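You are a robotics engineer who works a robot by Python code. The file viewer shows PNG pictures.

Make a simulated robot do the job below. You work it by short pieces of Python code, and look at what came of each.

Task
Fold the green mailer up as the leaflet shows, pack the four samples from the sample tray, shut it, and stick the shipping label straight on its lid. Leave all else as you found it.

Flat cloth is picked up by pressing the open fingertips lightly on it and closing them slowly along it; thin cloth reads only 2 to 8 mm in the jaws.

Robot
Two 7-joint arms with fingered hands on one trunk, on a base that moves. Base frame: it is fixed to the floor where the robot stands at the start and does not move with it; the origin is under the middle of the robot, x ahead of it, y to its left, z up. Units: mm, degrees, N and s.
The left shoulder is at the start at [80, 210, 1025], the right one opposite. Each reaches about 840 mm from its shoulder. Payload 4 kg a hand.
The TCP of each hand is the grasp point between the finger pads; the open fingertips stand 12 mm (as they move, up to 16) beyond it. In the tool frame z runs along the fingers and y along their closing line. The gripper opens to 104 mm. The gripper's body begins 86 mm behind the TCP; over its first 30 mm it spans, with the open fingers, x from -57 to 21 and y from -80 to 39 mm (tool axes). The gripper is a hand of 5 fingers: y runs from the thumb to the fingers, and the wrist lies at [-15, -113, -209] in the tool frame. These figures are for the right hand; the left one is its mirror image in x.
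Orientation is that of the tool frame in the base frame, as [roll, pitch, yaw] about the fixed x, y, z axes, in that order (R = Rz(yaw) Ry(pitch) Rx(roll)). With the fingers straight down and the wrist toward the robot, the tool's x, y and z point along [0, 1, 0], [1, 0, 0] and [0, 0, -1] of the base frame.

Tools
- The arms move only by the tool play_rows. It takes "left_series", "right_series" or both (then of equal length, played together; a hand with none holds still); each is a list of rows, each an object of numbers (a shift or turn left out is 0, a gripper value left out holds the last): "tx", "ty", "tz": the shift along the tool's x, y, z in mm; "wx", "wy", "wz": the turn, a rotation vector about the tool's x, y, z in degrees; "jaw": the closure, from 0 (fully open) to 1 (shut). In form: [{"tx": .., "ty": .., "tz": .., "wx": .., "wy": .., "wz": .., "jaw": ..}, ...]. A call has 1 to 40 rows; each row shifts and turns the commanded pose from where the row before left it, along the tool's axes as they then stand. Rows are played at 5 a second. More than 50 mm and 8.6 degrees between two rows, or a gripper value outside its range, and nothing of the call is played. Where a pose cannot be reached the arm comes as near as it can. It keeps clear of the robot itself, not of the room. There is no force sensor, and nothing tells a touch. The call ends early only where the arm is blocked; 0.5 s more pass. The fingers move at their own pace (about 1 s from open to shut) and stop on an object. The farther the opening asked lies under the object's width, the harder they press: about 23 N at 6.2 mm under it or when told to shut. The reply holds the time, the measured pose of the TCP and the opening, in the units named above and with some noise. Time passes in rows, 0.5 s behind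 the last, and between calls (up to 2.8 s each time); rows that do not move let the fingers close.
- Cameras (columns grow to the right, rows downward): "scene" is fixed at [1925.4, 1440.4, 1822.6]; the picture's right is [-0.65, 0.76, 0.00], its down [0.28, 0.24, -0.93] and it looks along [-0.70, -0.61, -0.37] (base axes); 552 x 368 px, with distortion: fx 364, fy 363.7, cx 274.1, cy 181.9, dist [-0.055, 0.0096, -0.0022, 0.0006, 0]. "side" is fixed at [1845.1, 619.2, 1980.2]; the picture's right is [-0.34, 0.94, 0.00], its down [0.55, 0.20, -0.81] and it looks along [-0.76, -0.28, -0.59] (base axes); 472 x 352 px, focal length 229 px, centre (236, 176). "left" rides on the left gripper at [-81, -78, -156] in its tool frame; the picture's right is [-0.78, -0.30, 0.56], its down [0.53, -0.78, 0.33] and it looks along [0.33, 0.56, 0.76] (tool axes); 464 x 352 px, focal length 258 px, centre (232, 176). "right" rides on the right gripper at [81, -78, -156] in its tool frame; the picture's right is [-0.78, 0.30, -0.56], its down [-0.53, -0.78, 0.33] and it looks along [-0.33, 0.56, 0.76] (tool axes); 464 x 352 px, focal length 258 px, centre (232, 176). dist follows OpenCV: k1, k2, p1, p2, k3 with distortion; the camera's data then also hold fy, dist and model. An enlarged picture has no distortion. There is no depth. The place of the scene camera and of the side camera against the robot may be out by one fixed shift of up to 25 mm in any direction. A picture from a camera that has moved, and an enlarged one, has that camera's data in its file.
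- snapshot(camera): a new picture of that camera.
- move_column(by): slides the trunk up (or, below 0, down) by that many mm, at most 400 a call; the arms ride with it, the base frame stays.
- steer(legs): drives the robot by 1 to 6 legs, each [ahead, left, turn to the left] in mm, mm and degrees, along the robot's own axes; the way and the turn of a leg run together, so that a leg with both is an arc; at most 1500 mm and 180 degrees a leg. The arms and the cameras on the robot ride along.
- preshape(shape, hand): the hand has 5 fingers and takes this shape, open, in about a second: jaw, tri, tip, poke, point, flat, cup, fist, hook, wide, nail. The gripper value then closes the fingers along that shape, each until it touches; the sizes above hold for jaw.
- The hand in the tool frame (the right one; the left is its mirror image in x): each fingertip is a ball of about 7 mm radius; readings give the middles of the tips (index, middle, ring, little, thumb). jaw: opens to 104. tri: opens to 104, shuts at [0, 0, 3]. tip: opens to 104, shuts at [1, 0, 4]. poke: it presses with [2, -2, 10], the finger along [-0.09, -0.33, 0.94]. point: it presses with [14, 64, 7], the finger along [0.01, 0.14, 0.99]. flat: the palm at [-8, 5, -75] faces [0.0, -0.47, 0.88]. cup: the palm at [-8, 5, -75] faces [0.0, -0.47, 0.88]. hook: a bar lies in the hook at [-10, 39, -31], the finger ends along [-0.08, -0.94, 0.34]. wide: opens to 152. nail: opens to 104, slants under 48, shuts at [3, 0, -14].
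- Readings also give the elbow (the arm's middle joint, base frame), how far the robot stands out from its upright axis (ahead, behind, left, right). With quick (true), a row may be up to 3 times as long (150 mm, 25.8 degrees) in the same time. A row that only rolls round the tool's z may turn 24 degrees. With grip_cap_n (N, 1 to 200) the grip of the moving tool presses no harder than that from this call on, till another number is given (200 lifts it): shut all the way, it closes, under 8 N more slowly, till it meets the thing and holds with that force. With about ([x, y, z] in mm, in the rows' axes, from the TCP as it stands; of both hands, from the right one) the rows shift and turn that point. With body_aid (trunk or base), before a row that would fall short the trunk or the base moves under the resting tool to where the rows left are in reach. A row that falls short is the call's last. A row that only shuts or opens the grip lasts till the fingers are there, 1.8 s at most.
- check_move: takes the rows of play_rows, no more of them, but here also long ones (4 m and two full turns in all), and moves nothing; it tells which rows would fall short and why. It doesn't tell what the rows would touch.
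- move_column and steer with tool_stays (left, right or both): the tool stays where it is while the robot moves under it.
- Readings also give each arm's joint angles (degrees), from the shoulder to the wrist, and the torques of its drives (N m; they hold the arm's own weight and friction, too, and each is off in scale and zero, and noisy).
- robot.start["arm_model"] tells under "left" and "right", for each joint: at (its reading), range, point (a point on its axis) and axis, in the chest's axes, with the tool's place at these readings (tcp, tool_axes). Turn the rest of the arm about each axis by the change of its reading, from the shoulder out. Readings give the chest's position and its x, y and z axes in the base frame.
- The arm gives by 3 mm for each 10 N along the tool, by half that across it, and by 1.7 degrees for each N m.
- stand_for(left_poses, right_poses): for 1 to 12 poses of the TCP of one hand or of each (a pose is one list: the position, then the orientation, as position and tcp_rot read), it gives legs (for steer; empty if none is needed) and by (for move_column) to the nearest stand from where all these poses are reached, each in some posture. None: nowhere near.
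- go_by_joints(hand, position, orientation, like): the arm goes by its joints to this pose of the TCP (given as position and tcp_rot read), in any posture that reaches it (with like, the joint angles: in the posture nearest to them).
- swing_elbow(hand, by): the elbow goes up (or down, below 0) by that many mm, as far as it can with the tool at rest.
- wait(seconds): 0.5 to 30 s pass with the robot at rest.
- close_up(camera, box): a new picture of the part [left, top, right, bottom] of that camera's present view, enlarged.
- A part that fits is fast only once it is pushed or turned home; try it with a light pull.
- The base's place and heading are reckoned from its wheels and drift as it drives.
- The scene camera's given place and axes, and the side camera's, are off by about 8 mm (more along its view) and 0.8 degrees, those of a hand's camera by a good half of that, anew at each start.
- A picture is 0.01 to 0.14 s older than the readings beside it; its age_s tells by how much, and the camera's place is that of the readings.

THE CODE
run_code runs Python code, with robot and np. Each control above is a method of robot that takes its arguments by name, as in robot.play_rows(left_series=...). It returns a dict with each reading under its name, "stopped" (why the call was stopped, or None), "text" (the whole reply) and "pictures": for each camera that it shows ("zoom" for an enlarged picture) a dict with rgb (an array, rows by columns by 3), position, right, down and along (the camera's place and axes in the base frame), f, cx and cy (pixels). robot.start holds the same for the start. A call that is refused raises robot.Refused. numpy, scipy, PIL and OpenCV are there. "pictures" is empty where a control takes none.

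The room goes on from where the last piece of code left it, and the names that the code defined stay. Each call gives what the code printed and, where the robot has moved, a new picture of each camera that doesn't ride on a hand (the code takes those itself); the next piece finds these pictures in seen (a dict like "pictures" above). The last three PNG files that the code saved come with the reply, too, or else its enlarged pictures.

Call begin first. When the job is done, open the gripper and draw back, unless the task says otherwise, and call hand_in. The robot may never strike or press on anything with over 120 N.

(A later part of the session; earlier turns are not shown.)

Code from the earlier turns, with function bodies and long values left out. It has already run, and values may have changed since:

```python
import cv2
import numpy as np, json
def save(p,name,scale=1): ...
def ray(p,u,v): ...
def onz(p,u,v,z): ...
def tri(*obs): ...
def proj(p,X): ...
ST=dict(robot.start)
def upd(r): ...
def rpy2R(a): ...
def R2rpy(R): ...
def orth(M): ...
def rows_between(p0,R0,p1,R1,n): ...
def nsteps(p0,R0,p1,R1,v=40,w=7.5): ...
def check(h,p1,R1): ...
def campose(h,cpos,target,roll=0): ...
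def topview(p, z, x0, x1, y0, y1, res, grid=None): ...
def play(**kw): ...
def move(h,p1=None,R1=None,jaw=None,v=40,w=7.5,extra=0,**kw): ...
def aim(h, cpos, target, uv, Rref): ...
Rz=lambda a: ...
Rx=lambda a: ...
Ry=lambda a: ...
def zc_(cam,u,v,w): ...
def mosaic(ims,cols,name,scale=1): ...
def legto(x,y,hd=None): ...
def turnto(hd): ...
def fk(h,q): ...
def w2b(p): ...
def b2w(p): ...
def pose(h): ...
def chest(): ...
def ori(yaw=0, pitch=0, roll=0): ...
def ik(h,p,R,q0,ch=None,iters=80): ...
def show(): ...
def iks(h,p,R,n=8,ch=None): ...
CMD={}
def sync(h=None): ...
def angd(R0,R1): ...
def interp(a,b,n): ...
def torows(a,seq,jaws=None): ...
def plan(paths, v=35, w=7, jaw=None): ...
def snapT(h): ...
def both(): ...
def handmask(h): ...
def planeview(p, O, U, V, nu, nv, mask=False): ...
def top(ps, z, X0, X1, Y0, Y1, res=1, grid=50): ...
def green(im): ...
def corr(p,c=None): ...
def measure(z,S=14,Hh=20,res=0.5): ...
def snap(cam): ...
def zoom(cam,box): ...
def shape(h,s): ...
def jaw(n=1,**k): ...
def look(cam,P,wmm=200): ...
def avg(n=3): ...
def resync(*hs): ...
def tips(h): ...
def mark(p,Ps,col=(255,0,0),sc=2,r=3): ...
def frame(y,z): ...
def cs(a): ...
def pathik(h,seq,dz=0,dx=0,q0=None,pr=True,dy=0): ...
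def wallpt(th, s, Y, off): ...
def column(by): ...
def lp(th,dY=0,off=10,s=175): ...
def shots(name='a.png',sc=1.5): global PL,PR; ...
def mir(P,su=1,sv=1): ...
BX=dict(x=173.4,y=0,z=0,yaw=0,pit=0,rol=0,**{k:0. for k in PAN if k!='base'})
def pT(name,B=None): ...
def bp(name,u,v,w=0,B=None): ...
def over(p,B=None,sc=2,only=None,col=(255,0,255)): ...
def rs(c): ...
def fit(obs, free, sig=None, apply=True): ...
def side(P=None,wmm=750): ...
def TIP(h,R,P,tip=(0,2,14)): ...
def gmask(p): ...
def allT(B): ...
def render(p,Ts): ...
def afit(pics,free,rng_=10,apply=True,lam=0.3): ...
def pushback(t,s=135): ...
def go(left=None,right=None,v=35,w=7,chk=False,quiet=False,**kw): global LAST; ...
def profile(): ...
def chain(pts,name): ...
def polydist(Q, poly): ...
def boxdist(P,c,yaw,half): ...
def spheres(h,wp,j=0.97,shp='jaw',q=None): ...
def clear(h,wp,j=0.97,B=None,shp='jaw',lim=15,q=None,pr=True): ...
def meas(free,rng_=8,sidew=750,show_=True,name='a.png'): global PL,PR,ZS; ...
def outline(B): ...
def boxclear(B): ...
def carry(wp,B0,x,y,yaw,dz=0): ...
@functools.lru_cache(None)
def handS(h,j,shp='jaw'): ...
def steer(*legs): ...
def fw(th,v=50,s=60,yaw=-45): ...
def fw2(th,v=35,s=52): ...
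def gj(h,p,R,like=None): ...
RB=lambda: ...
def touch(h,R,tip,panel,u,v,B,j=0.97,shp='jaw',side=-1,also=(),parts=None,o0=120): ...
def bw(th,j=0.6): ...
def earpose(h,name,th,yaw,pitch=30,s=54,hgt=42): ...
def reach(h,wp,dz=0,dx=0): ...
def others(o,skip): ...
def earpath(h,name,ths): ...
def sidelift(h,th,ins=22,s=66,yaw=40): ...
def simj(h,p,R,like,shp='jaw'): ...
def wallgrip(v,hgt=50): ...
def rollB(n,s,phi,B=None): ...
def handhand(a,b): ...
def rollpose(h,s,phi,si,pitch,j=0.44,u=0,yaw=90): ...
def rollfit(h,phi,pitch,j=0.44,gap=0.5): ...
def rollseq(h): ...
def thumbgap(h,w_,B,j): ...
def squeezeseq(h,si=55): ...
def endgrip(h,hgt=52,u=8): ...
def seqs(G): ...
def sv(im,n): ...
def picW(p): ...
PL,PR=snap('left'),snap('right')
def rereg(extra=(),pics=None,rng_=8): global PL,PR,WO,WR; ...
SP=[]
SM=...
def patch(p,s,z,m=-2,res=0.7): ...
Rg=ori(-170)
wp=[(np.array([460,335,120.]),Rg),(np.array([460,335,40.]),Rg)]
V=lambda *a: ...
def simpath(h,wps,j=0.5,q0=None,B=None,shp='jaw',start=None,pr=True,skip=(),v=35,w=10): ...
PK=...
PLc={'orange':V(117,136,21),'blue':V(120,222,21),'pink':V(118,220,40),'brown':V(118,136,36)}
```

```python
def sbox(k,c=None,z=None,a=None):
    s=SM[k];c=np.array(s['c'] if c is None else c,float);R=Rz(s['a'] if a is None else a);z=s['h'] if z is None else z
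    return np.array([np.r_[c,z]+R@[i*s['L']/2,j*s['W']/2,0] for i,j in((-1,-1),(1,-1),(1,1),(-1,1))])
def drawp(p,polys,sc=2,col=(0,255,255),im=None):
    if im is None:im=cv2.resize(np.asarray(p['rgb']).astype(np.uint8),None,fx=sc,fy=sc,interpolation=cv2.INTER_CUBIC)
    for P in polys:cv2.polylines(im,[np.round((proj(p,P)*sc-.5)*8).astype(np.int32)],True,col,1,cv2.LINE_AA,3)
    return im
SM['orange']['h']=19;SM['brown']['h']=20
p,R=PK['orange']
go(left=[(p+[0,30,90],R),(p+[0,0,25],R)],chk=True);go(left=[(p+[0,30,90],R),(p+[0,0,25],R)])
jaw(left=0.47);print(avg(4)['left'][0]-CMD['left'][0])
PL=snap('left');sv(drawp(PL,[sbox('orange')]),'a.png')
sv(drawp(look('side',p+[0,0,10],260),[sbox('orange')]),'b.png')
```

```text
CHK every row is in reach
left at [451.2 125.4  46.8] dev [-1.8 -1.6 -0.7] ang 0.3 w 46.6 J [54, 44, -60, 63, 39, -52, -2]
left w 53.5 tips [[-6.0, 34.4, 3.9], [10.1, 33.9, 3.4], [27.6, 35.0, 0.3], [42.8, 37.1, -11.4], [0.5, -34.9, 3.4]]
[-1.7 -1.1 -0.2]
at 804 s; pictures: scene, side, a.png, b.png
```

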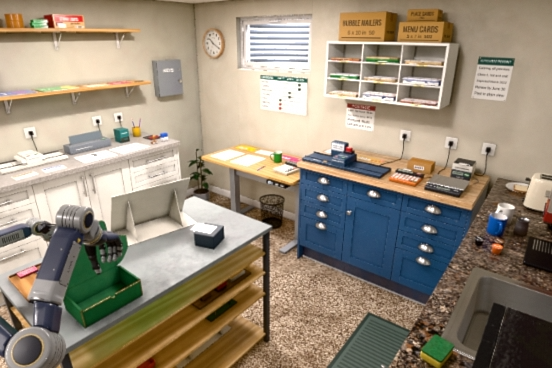

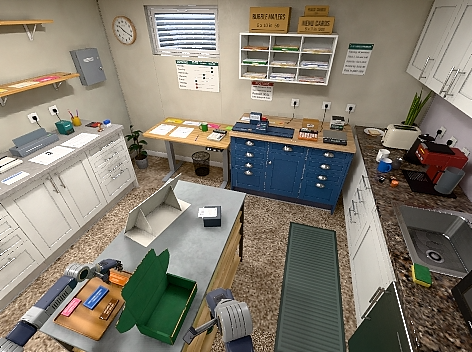

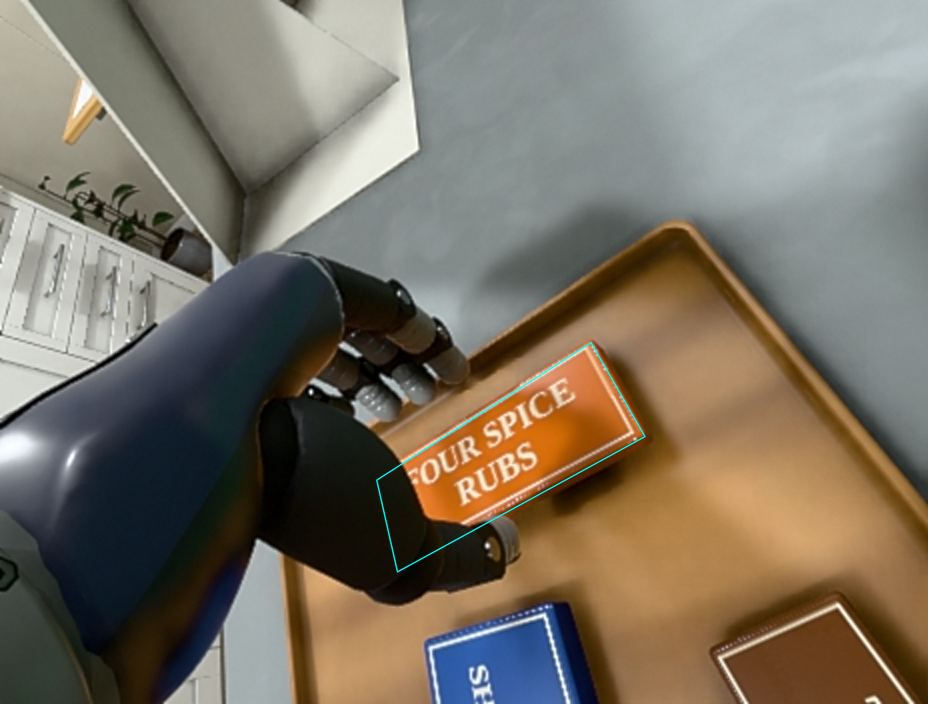

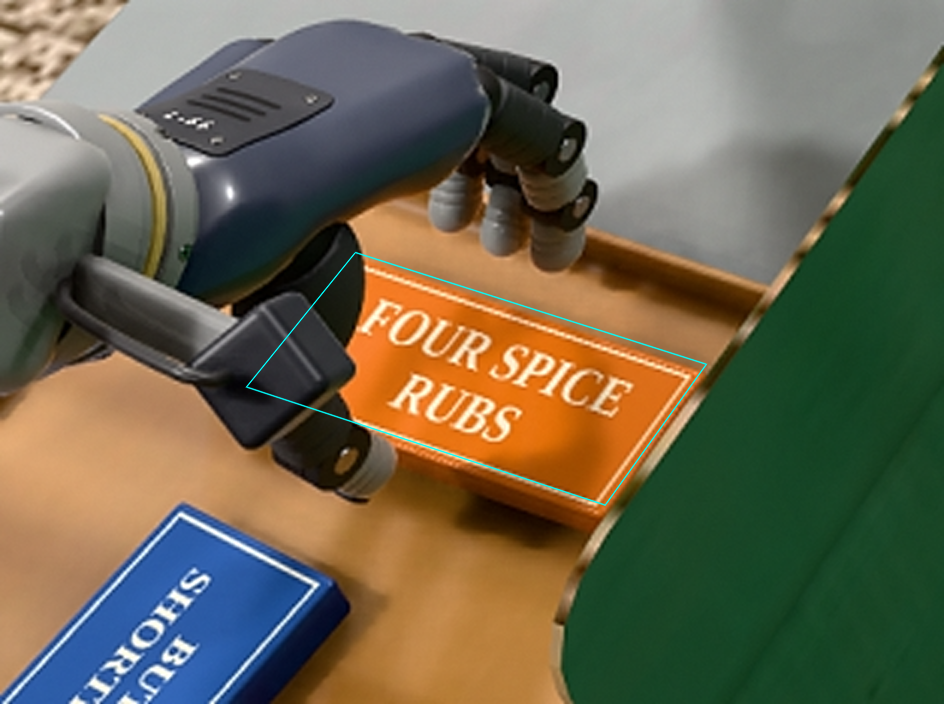

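```python
p=V(454,128.5,23)
go(left=(p,R),v=10);print(ST['left_joint torques'])
PL0=snap('left')
jaw(left=1.0,cap=12)
go(left=(p+[0,0,24],R),v=8);go(left=(p+[0,0,70],R),v=20)
print(ST['left_fingertips'])
PL=snap('left');mosaic([drawp(PL0,[sbox('orange')],1.5),drawp(PL,[sbox('orange',z=19+70)],1.5)],2,'a.png')
sv(look('side',p+[0,0,60],260)['rgb'],'b.png')
```

```text
left at [453.1 127.5  24. ] dev [-0.9 -1.   1. ] ang 0.4 w 53.7 J [54, 43, -60, 60, 39, -48, -4]
[-1.12, 12.55, 3.28, 6.69, -0.06, 1.12, 0.02]
left w 41.4 tips [[-6.4, 27.5, 3.8], [10.8, 26.6, 4.5], [27.1, 26.0, -0.4], [43.5, 24.1, -11.1], [-1.4, -28.2, 3.1]]
left at [452.7 127.3  48.3] dev [-1.3 -1.2  1.3] ang 0.4 w 38.4 J [55, 44, -60, 64, 38, -52, -3]
left at [453.8 126.9  92.6] dev [-0.2 -1.6 -0.4] ang 0.4 w 38.2 J [56, 47, -60, 69, 40, -58, 0]
[[-6.1, 26.1, 4.3], [10.8, 26.6, 4.5], [27.6, 27.2, 1.1], [43.5, 24.1, -11.1], [1.0, -28.0, 3.4]]
at 809 s; pictures: scene, side, a.png, b.png
```

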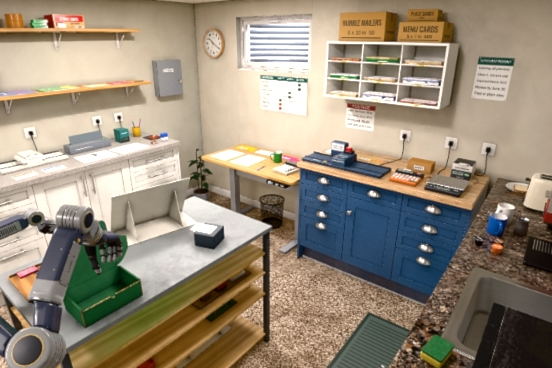

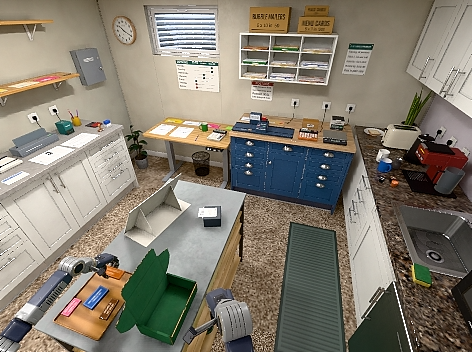

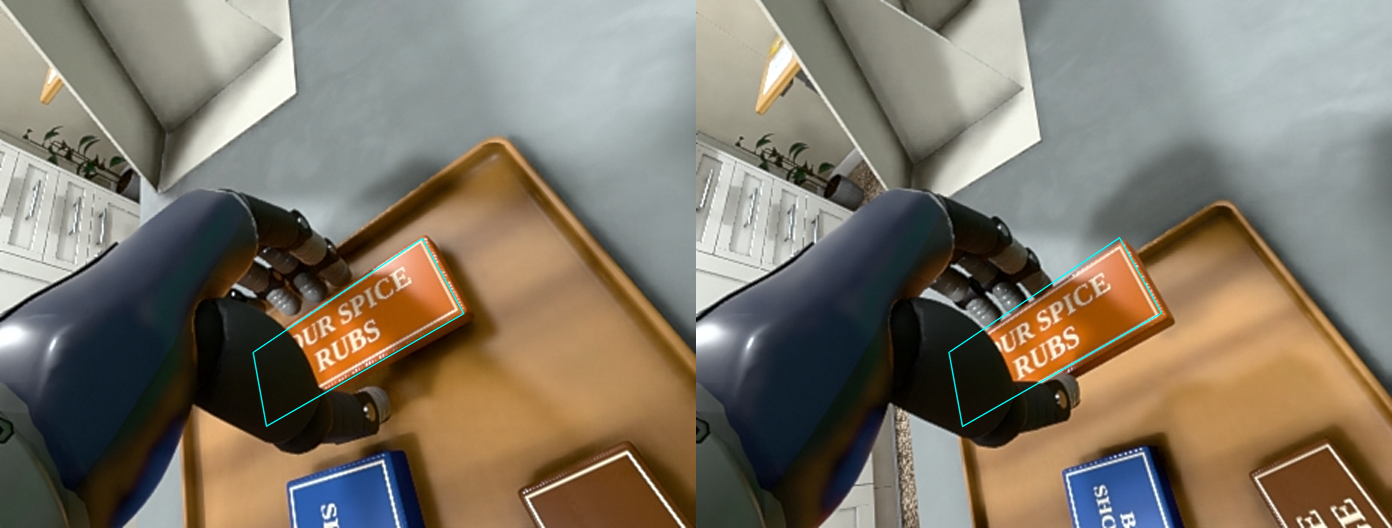

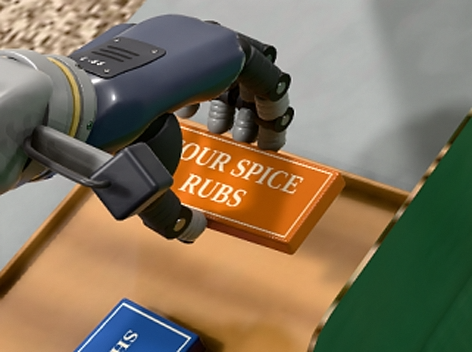

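```python
Z1=look('left',pose('left')[0]+[0,0,-8],150)
go(left=[(p+[0,0,40],R),(p+[0,0,80],R),(p+[0,0,40],R),(p+[0,0,70],R)],v=40)
upd(robot.wait(seconds=2));print(ST['left_grip_width'],ST['left_fingertips'])
Z2=look('left',pose('left')[0]+[0,0,-8],150)
Z3=look('side',p+[0,0,60],170)
mosaic([cv2.resize(z['rgb'],(696,528),interpolation=cv2.INTER_CUBIC) for z in (Z1,Z2,Z3)],2,'a.png')
```

```text
left at [451.8 126.4  92.4] dev [-2.2 -2.1 -0.6] ang 0.4 w 38.2 J [56, 47, -60, 69, 39, -58, 0]
38.7 [[-6.1, 25.8, 4.4], [9.4, 26.6, 3.5], [26.9, 26.9, -0.1], [43.5, 24.1, -11.1], [-0.2, -28.6, 3.4]]
at 812 s; pictures: scene, side, a.png
```

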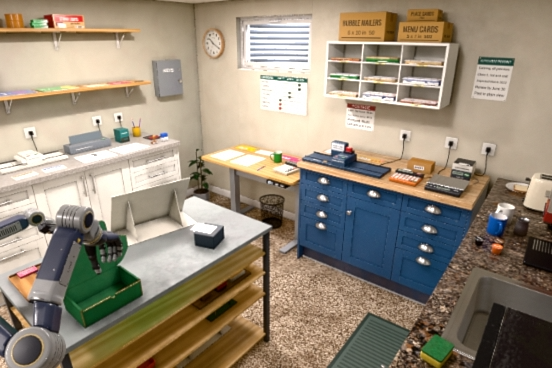

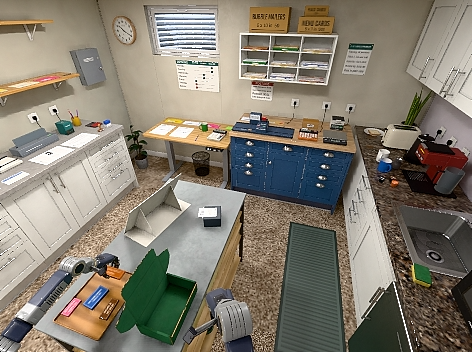

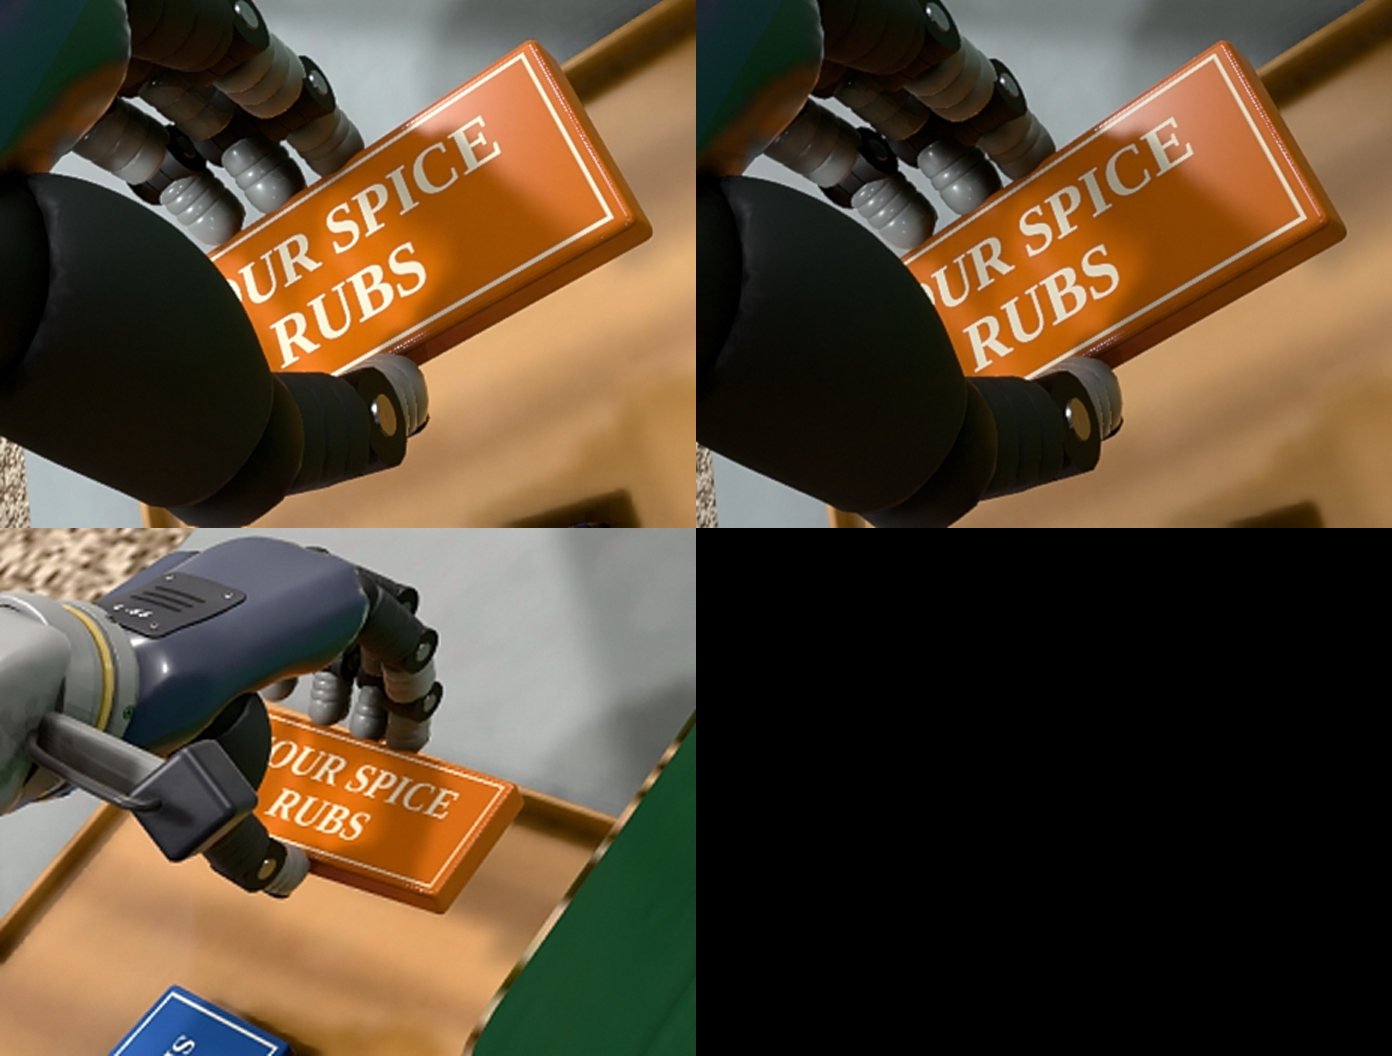

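```python
HI=(V(380,190,362),ori(-95))
wp=[(V(440,150,200),ori(-92)),HI]
assert go(left=wp,chk=True);go(left=wp)
steer([0,-220,0]);show();resync()
t=V(118,136,21)
simpath('left',[(V(118,170,362),ori(-90)),(V(118,t[1],130),ori(-90)),(t,ori(-90))],0.5,skip=('tray','table'))
meas(None)
```

```text
CHK every row is in reach
left at [378.6 191.5 360.4] dev [-1.4  1.5 -1.6] ang 0.4 w 38.4 J [53, 72, -46, 95, 56, -98, 17]
left [159.1 195.4 360.9] y [-0.09, -1.0, 0.01] z [0.0, -0.01, -1.0] w 38.4 J [52.7, 71.5, -46.2, 95.3, 55.6, -97.6, 16.8] elb [302.2 492.6 359.2]
right [-383.2  270.8  355.7] y [0.65, -0.76, -0.0] z [-0.0, 0.0, -1.0] w 40.9 J [58.9, 72.9, -51.2, 101.4, 83.0, -93.6, -7.7] elb [-601.8  534.4  367.3]
base [2027.9, 506.2, -176.0] chestW [-134.3  737.   468.7] t 816.8
resync left [ 1.6  1.  -0. ] 0.14
resync right [2.3 1.  0.6] 0.1
   [118. 170. 362.] [54, 91, -69, 92, 69, -81, 36] err 0.0 marg 32 {}
   [118. 136. 130.] [51, 55, -75, 81, 37, -63, 28] err 0.0 marg 37 {}
   [118. 136.  21.] [44, 37, -62, 68, 23, -52, 15] err 0.0 marg 54 {'base': (3.5, 'index'), 'rP': (11.3, 'middle'), 'iP': (9.7, 'middle'), 'dM': (13.1, 'forearm')}
at 819 s; pictures: scene, side, a.png
```

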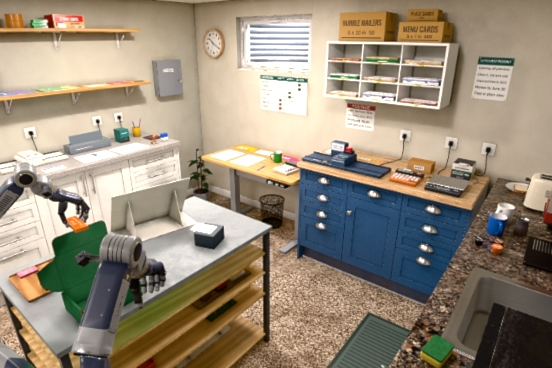

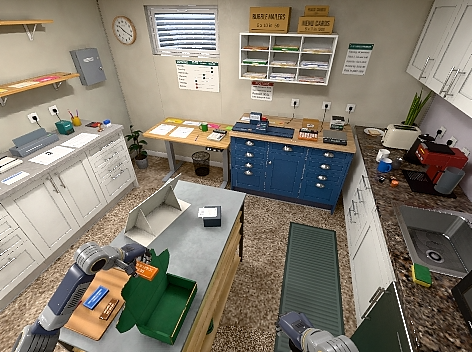

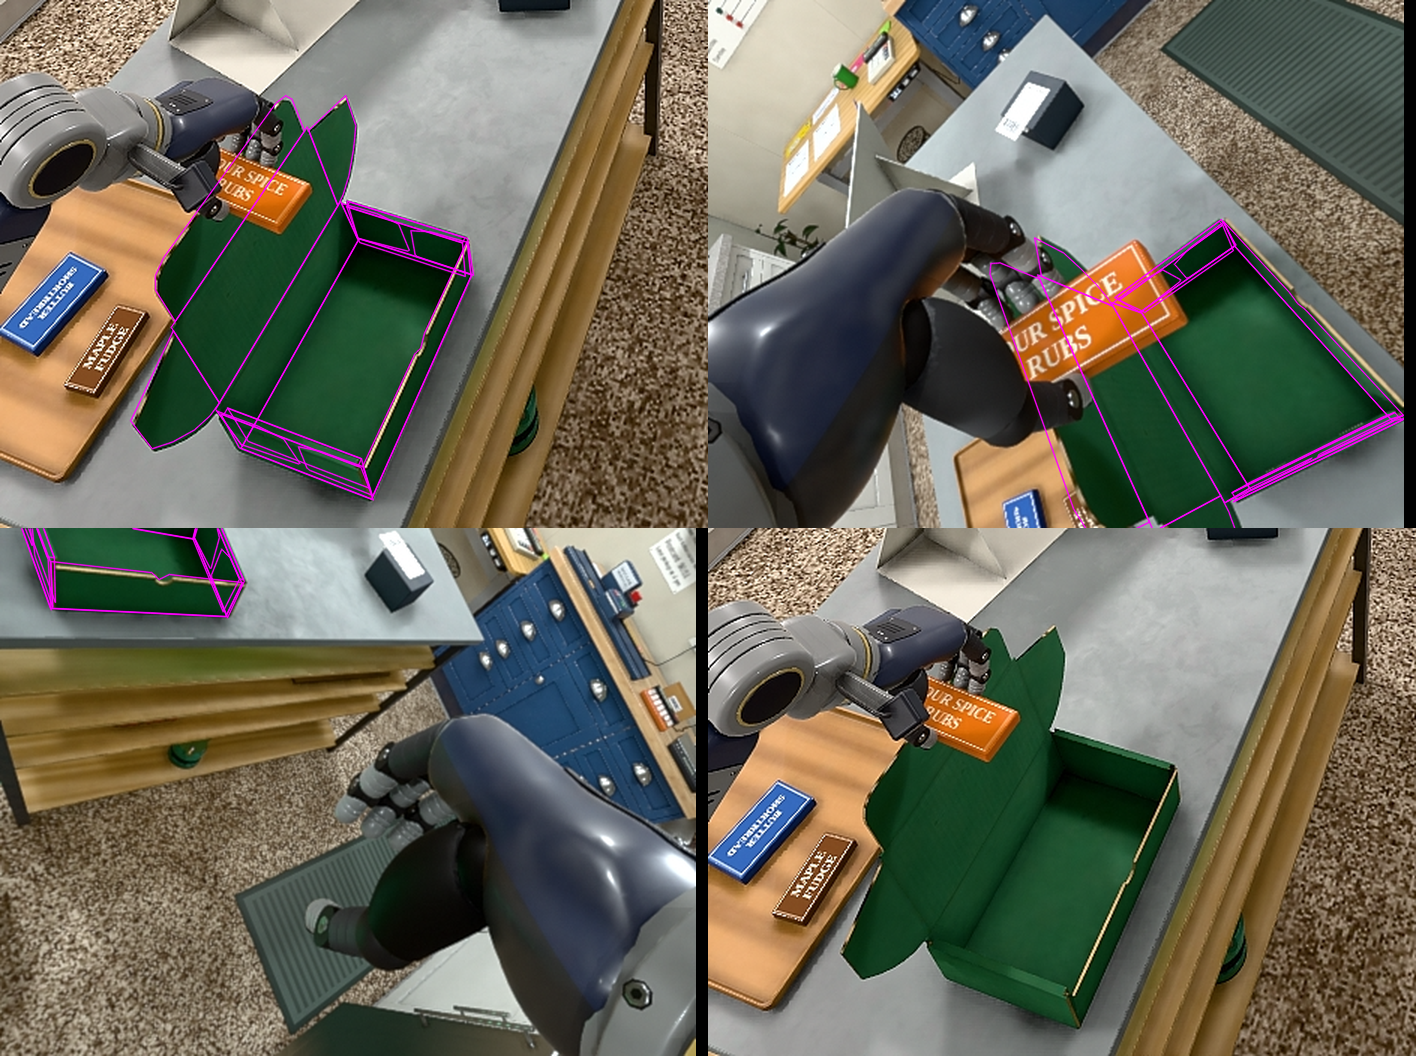

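```python
wp=[(V(112,170,362),ori(-90)),(V(112,140,120),ori(-90))]
wr=[(V(-300,250,330),ori(-45)),(V(-160,220,220),ori(-40))]
assert go(left=wp,right=wr,chk=True);go(left=wp,right=wr)
meas(None)
B_=dict(BX);afit([PL],['x','y'],apply=False);afit([PR],['x','y'],apply=False);afit([PL,PR],['x','y','z','yaw'],apply=False)
```

```text
CHK every row is in reach
left at [109.6 138.1 119.9] dev [-2.4 -1.9 -0.1] ang 0.1 w 38.9 J [48, 47, -66, 82, 29, -66, 22]
right at [-162.   220.3  219.1] dev [-2.   0.3 -0.9] ang 0.3 w 40.9 J [28, 63, -70, 91, 60, -72, 2]
{'x': 115.7, 'y': 171.2} cost 6858
{'x': 113.5, 'y': 175.3} cost 2553
{'x': 115.3, 'y': 173.5, 'z': 0.5, 'yaw': -179.6} cost 9656
at 822 s; pictures: scene, side, a.png
```

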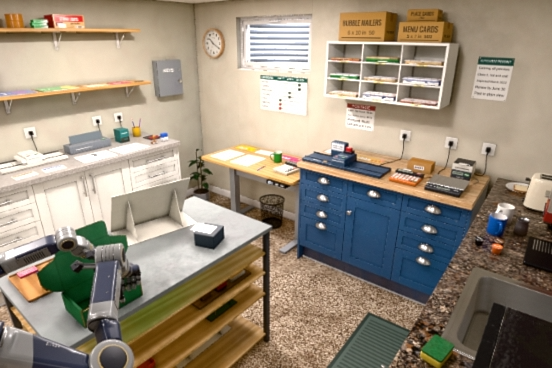

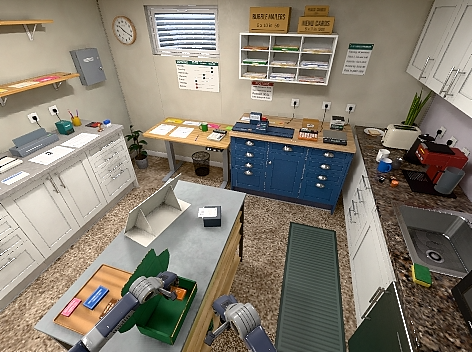

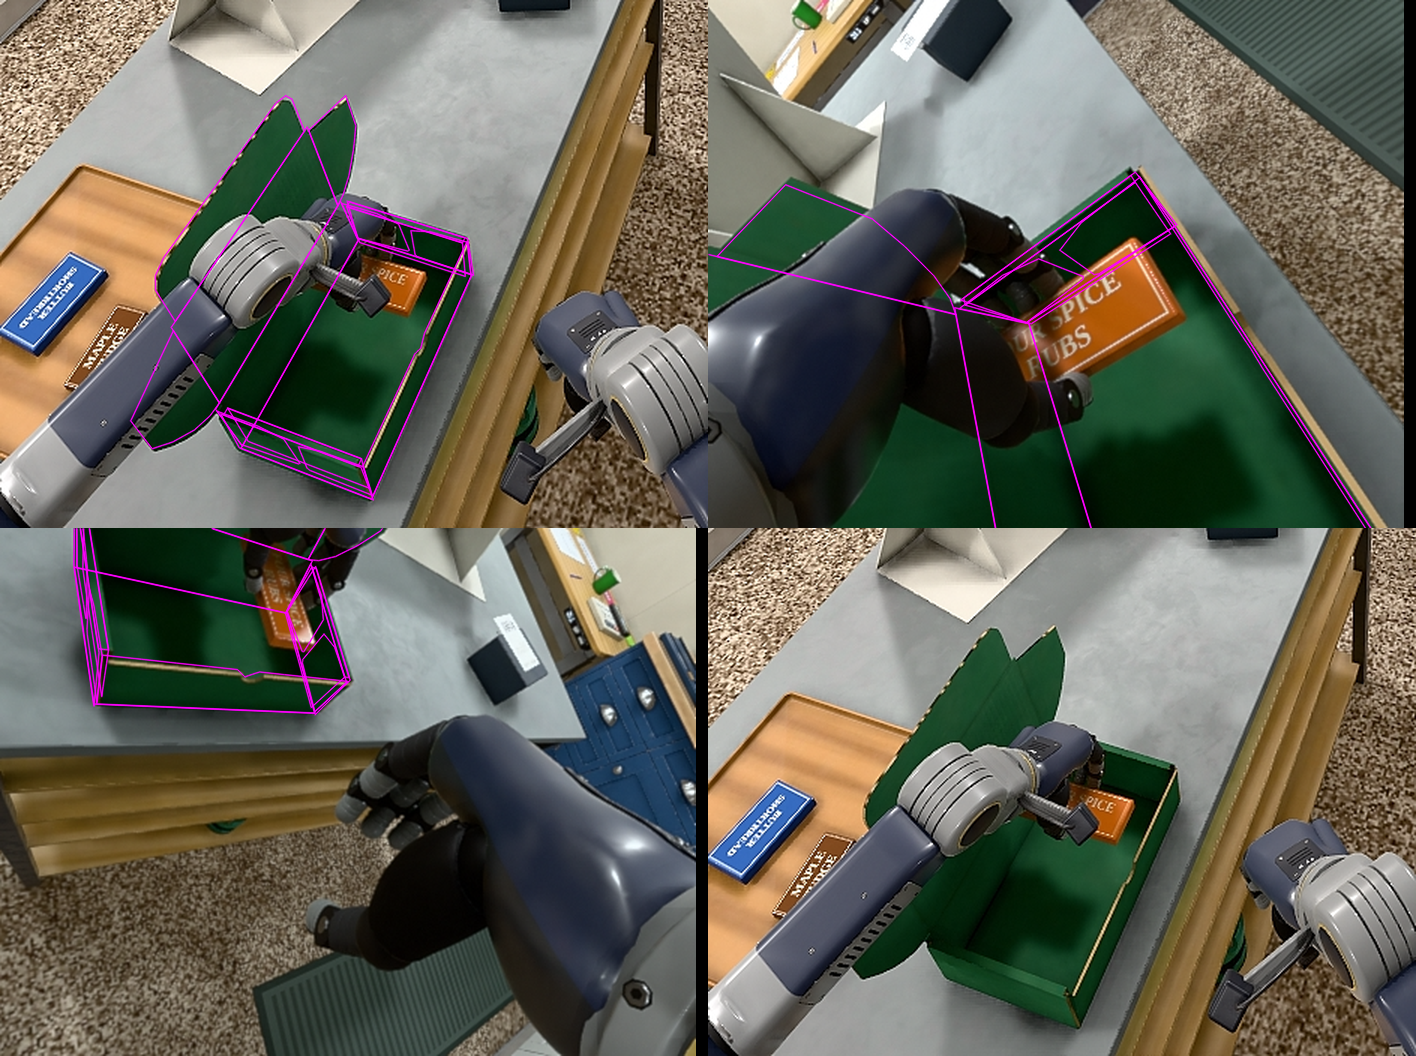

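```python
R=ori(-90)
def down(h,xy,R,zs):
    for z in zs:
        go(**{h:(V(xy[0],xy[1],z),R)},quiet=True,v=10);a=avg(2)[h];print(z,a[0]-CMD[h][0],ST[h+'_joint torques'],ST[h+'_grip_width'])
go(left=(V(120,135,50),R),v=20)
down('left',(120,135),R,(30,25,22.5))
PL0=snap('left')
jaw(left=0.5)
go(left=(V(120,135,60),R),v=12);go(left=(V(115,150,150),R))
PL=snap('left');mosaic([over(PL0,sc=1.5),over(PL,sc=1.5)],2,'a.png')
```

```text
left at [117.2 134.3  49.7] dev [-2.8 -0.7 -0.3] ang 0.2 w 38.9 J [48, 42, -69, 73, 27, -55, 20]
30 [-1.7  0.5  0.1] [-1.4, 11.78, 3.89, 6.66, -0.29, 1.05, 0.05] 38.9
25 [-1.5 -1.3  1.4] [-1.15, 11.91, 3.95, 6.29, -0.28, 1.08, 0.01] 38.8
22.5 [-2.1 -0.5  1. ] [-1.02, 11.81, 3.45, 6.46, -0.28, 1.06, 0.05] 38.4
left w 51.1 tips [[-6.4, 32.3, 3.9], [10.5, 32.7, 3.7], [27.9, 33.6, 0.2], [43.1, 34.8, -12.2], [0.3, -34.0, 2.9]]
left at [118.2 134.8  61.5] dev [-1.8 -0.2  1.5] ang 0.1 w 51.1 J [48, 43, -68, 74, 27, -57, 20]
left at [113.2 149.7 150.6] dev [-1.8 -0.3  0.6] ang 0.1 w 51.1 J [49, 48, -65, 87, 31, -71, 23]
at 832 s; pictures: scene, side, a.png
```

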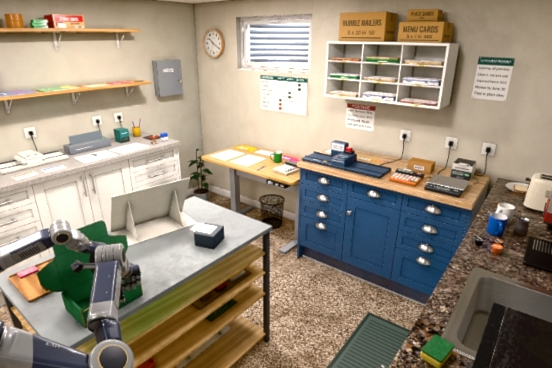

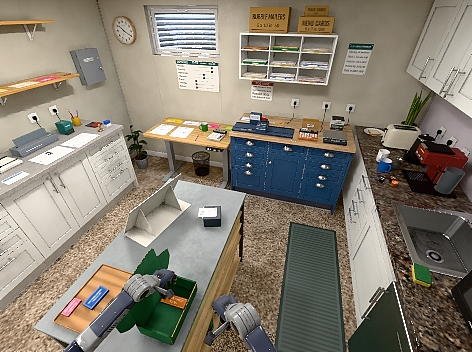

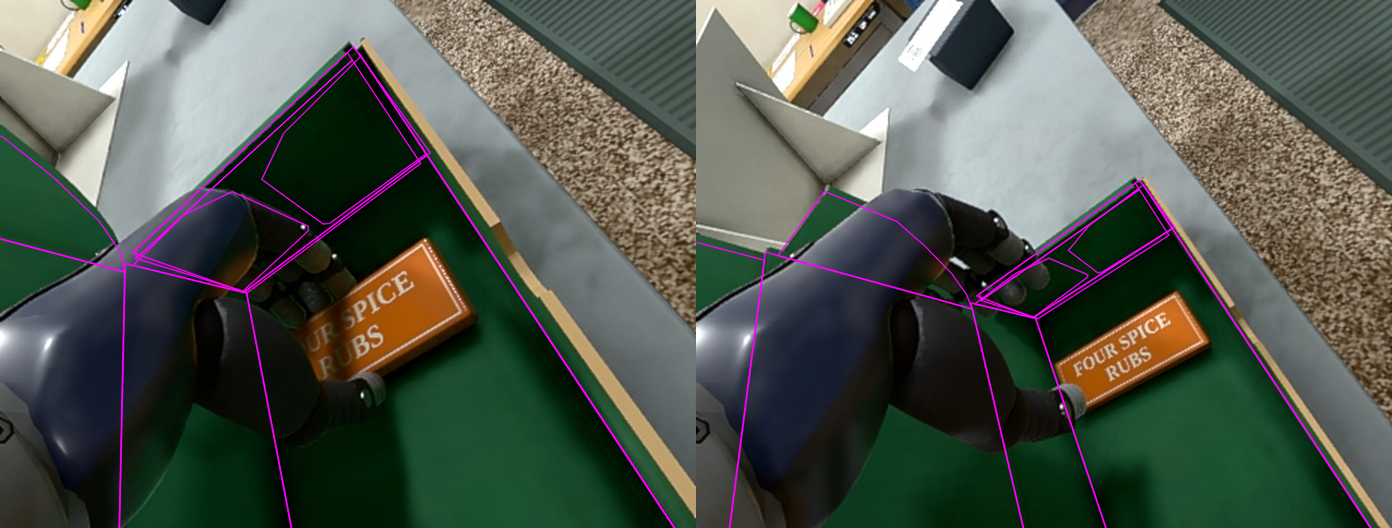

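```python
sv(top(PL,16,20,220,40,310,res=0.4,grid=20),'b.png')
RH=(V(-380,270,350),ori(-50))
def totray():
    wp=[(V(112,170,250),ori(-90)),(V(115,185,362),ori(-92))]
    assert go(left=wp,right=[RH],chk=True);go(left=wp,right=[RH])
    steer([0,220,0]);resync();print('chest',chest()[0])
totray()
p,R=PK['blue']
wp=[(V(420,200,330),ori(-110)),(V(470,240,150),ori(-165)),(p+[0,0,30],R)]
simpath('left',wp,0.35)
assert go(left=wp,chk=True);go(left=wp)
jaw(left=0.32);print(avg(4)['left'][0]-CMD['left'][0])
PL=snap('left');sv(drawp(PL,[sbox(k) for k in ('blue','pink','brown')]),'a.png')
```

```text
CHK every row is in reach
left at [117.  185.4 361.3] dev [ 2.   0.4 -0.7] ang 0.4 w 51.1 J [46, 73, -48, 96, 52, -99, 26]
right at [-380.1  269.5  350.5] dev [-0.1 -0.5  0.5] ang 0.3 w 40.9 J [59, 72, -52, 102, 82, -92, -7]
resync left [-0.4  0.   0.8] 0.14
resync right [-3.  -0.3 -1.2] 0.0
chest [ 85.7 732.9 467.4]
   [420. 200. 330.] [68, 81, -65, 89, 81, -77, -2] err 0.0 marg 34 {}
   [470. 240. 150.] [66, 67, -74, 59, 99, -87, -85] err 0.0 marg 28 {}
   [484. 232.  52.] [48, 64, -70, 26, 93, -93, -120] err 0.0 marg 22 {}
CHK every row is in reach
left at [483.6 231.1  52. ] dev [-0.4 -0.9 -0.5] ang 0.3 w 51.1 J [48, 60, -54, 28, 78, -97, -120]
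left w 71.1 tips [[-5.8, 41.8, 4.4], [11.3, 43.4, 3.6], [28.2, 43.7, 0.4], [41.8, 43.6, -12.6], [0.2, -44.3, 2.8]]
[-0.3 -0.7 -0.4]
at 846 s; pictures: scene, side, b.png, a.png
```

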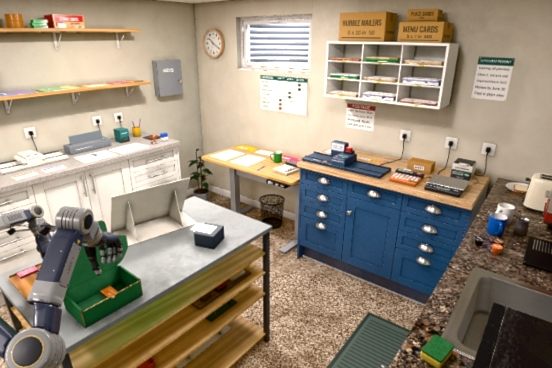

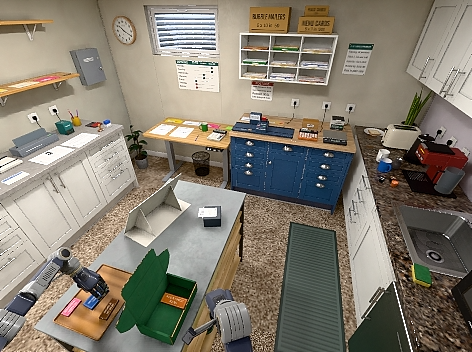

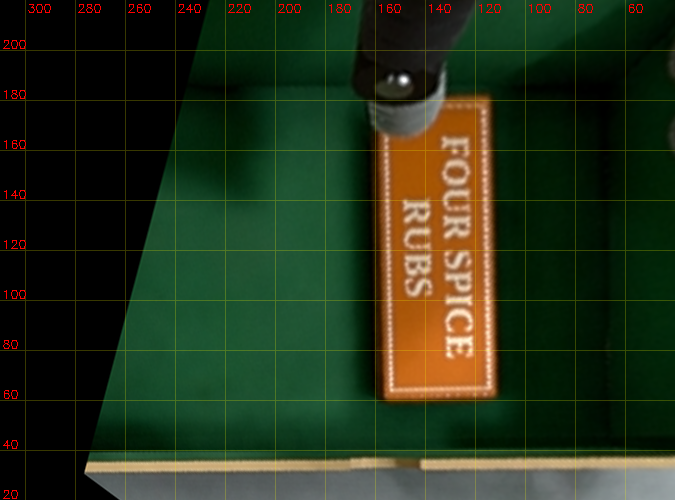

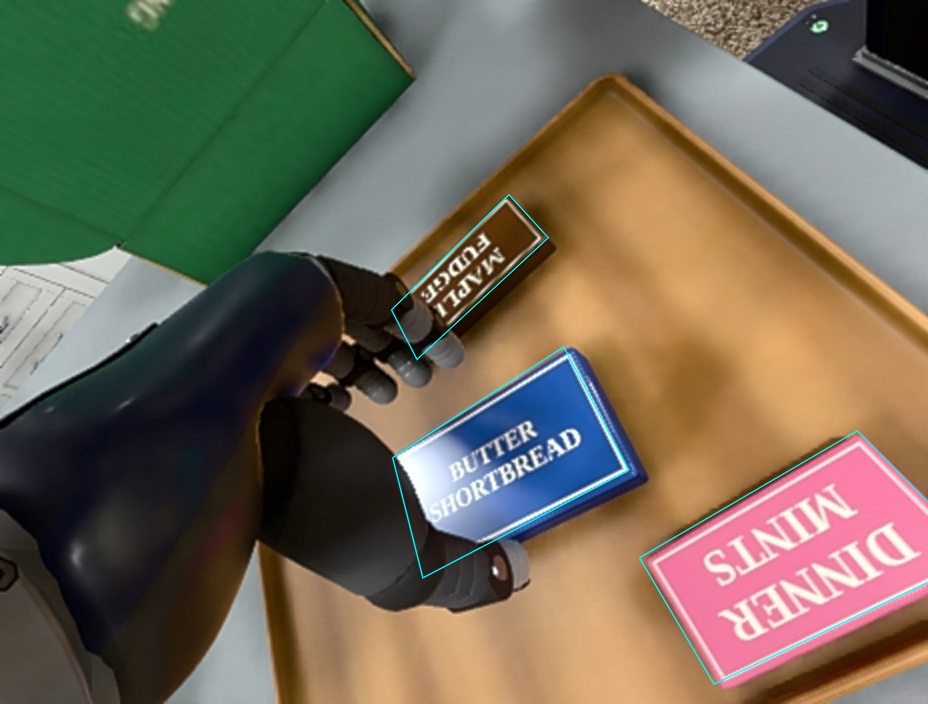

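```python
def pick(p,R,k):
    go(left=(p,R),v=10);print(ST['left_joint torques'])
    A=snap('left')
    jaw(left=1.0,cap=12)
    go(left=(p+[0,0,24],R),v=8);go(left=(p+[0,0,70],R),v=20)
    upd(robot.wait(seconds=1));print(ST['left_grip_width'],ST['left_fingertips'])
    B=snap('left');mosaic([drawp(A,[sbox(k)],1.5),drawp(B,[sbox(k,z=SM[k]['h']+70)],1.5),cv2.resize(look('side',p+[0,0,60],200)['rgb'],(696,528),interpolation=cv2.INTER_CUBIC)],2,'a.png')
pick(V(485,233,23.5),R,'blue')
```

```text
left at [484.5 233.   23.9] dev [-0.5 -0.   0.4] ang 0.3 w 71.2 J [45, 60, -54, 21, 78, -94, -125]
[-1.48, 16.24, 1.98, 4.69, 0.67, -0.41, 0.03]
left w 53.0 tips [[-6.4, 32.8, 4.2], [11.8, 32.4, 3.8], [27.8, 32.2, 0.1], [42.7, 42.9, -12.4], [-0.4, -35.6, 3.2]]
left at [485.6 233.4  46.7] dev [ 0.6  0.4 -0.8] ang 0.3 w 52.0 J [47, 60, -56, 27, 80, -96, -121]
left at [485.9 231.7  93.2] dev [ 0.9 -1.3 -0.3] ang 0.3 w 51.6 J [50, 62, -55, 35, 80, -100, -114]
51.6 [[-6.4, 32.8, 4.2], [10.8, 31.8, 5.1], [27.0, 32.3, 0.7], [42.1, 40.4, -11.5], [0.2, -36.6, 3.2]]
at 852 s; pictures: scene, side, a.png
```

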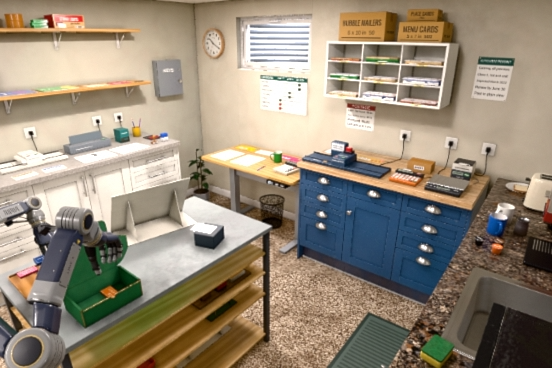

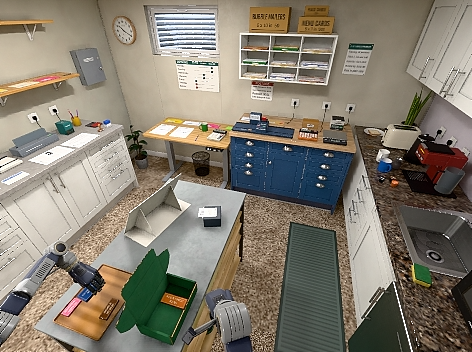

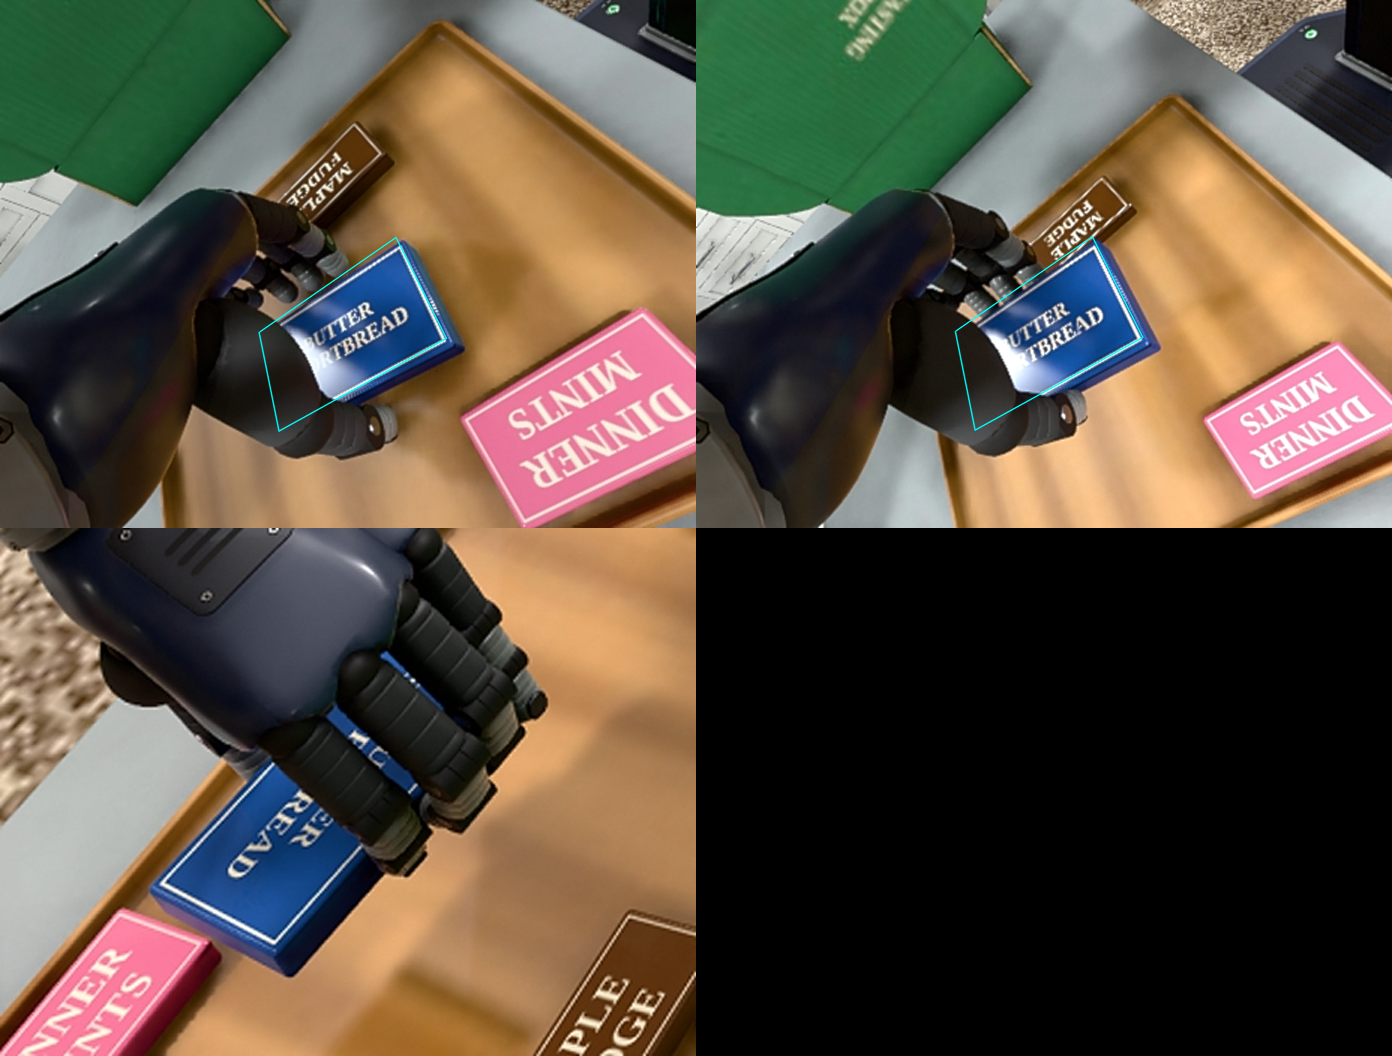

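```python
RH2=(V(-160,220,220),ori(-40))
def tobox(pre,t,j):
    wp=pre+[HI]
    assert go(left=wp,chk=True);go(left=wp)
    steer([0,-220,0]);resync();print('chest',chest()[0])
    wp=[(V(114,200,362),ori(-90)),(V(116,t[1],125),ori(-90))]
    simpath('left',wp+[(t,ori(-90))],j,skip=('tray','table'))
    assert go(left=wp,right=[RH2],chk=True);go(left=wp,right=[(V(-300,250,330),ori(-45)),RH2])
    meas(None);afit([PL,PR],['x','y','z','yaw'],apply=False)
tobox([(V(470,235,170),ori(-160)),(V(420,205,310),ori(-115))],V(124,216,22),0.38)
```

```text
CHK every row is in reach
left at [379.3 188.9 361. ] dev [-0.7 -1.1 -1. ] ang 0.3 w 51.6 J [52, 72, -46, 94, 56, -98, 17]
resync left [1.6 0.3 0.4] 0.1
resync right [ 2.1 -0.  -0.4] 0.17
chest [-131.3  736.1  468. ]
   [114. 200. 362.] [57, 92, -70, 99, 71, -82, 41] err 0.0 marg 32 {}
   [116. 216. 125.] [66, 50, -86, 100, 31, -67, 32] err 0.0 marg 36 {}
   [124. 216.  22.] [61, 20, -65, 87, 15, -59, 5] err 0.0 marg 40 {'base': (4.5, 'index')}
CHK every row is in reach
left at [118.9 214.3 123.5] dev [ 2.9 -1.7 -1.5] ang 0.3 w 51.6 J [63, 38, -74, 100, 26, -73, 21]
right at [-163.5  220.4  219.7] dev [-3.5  0.4 -0.3] ang 0.5 w 40.9 J [29, 62, -70, 92, 60, -72, 2]
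{'x': 115.7, 'y': 176.0, 'z': -1.0, 'yaw': -180.5} cost 5135
at 863 s; pictures: scene, side, a.png
```

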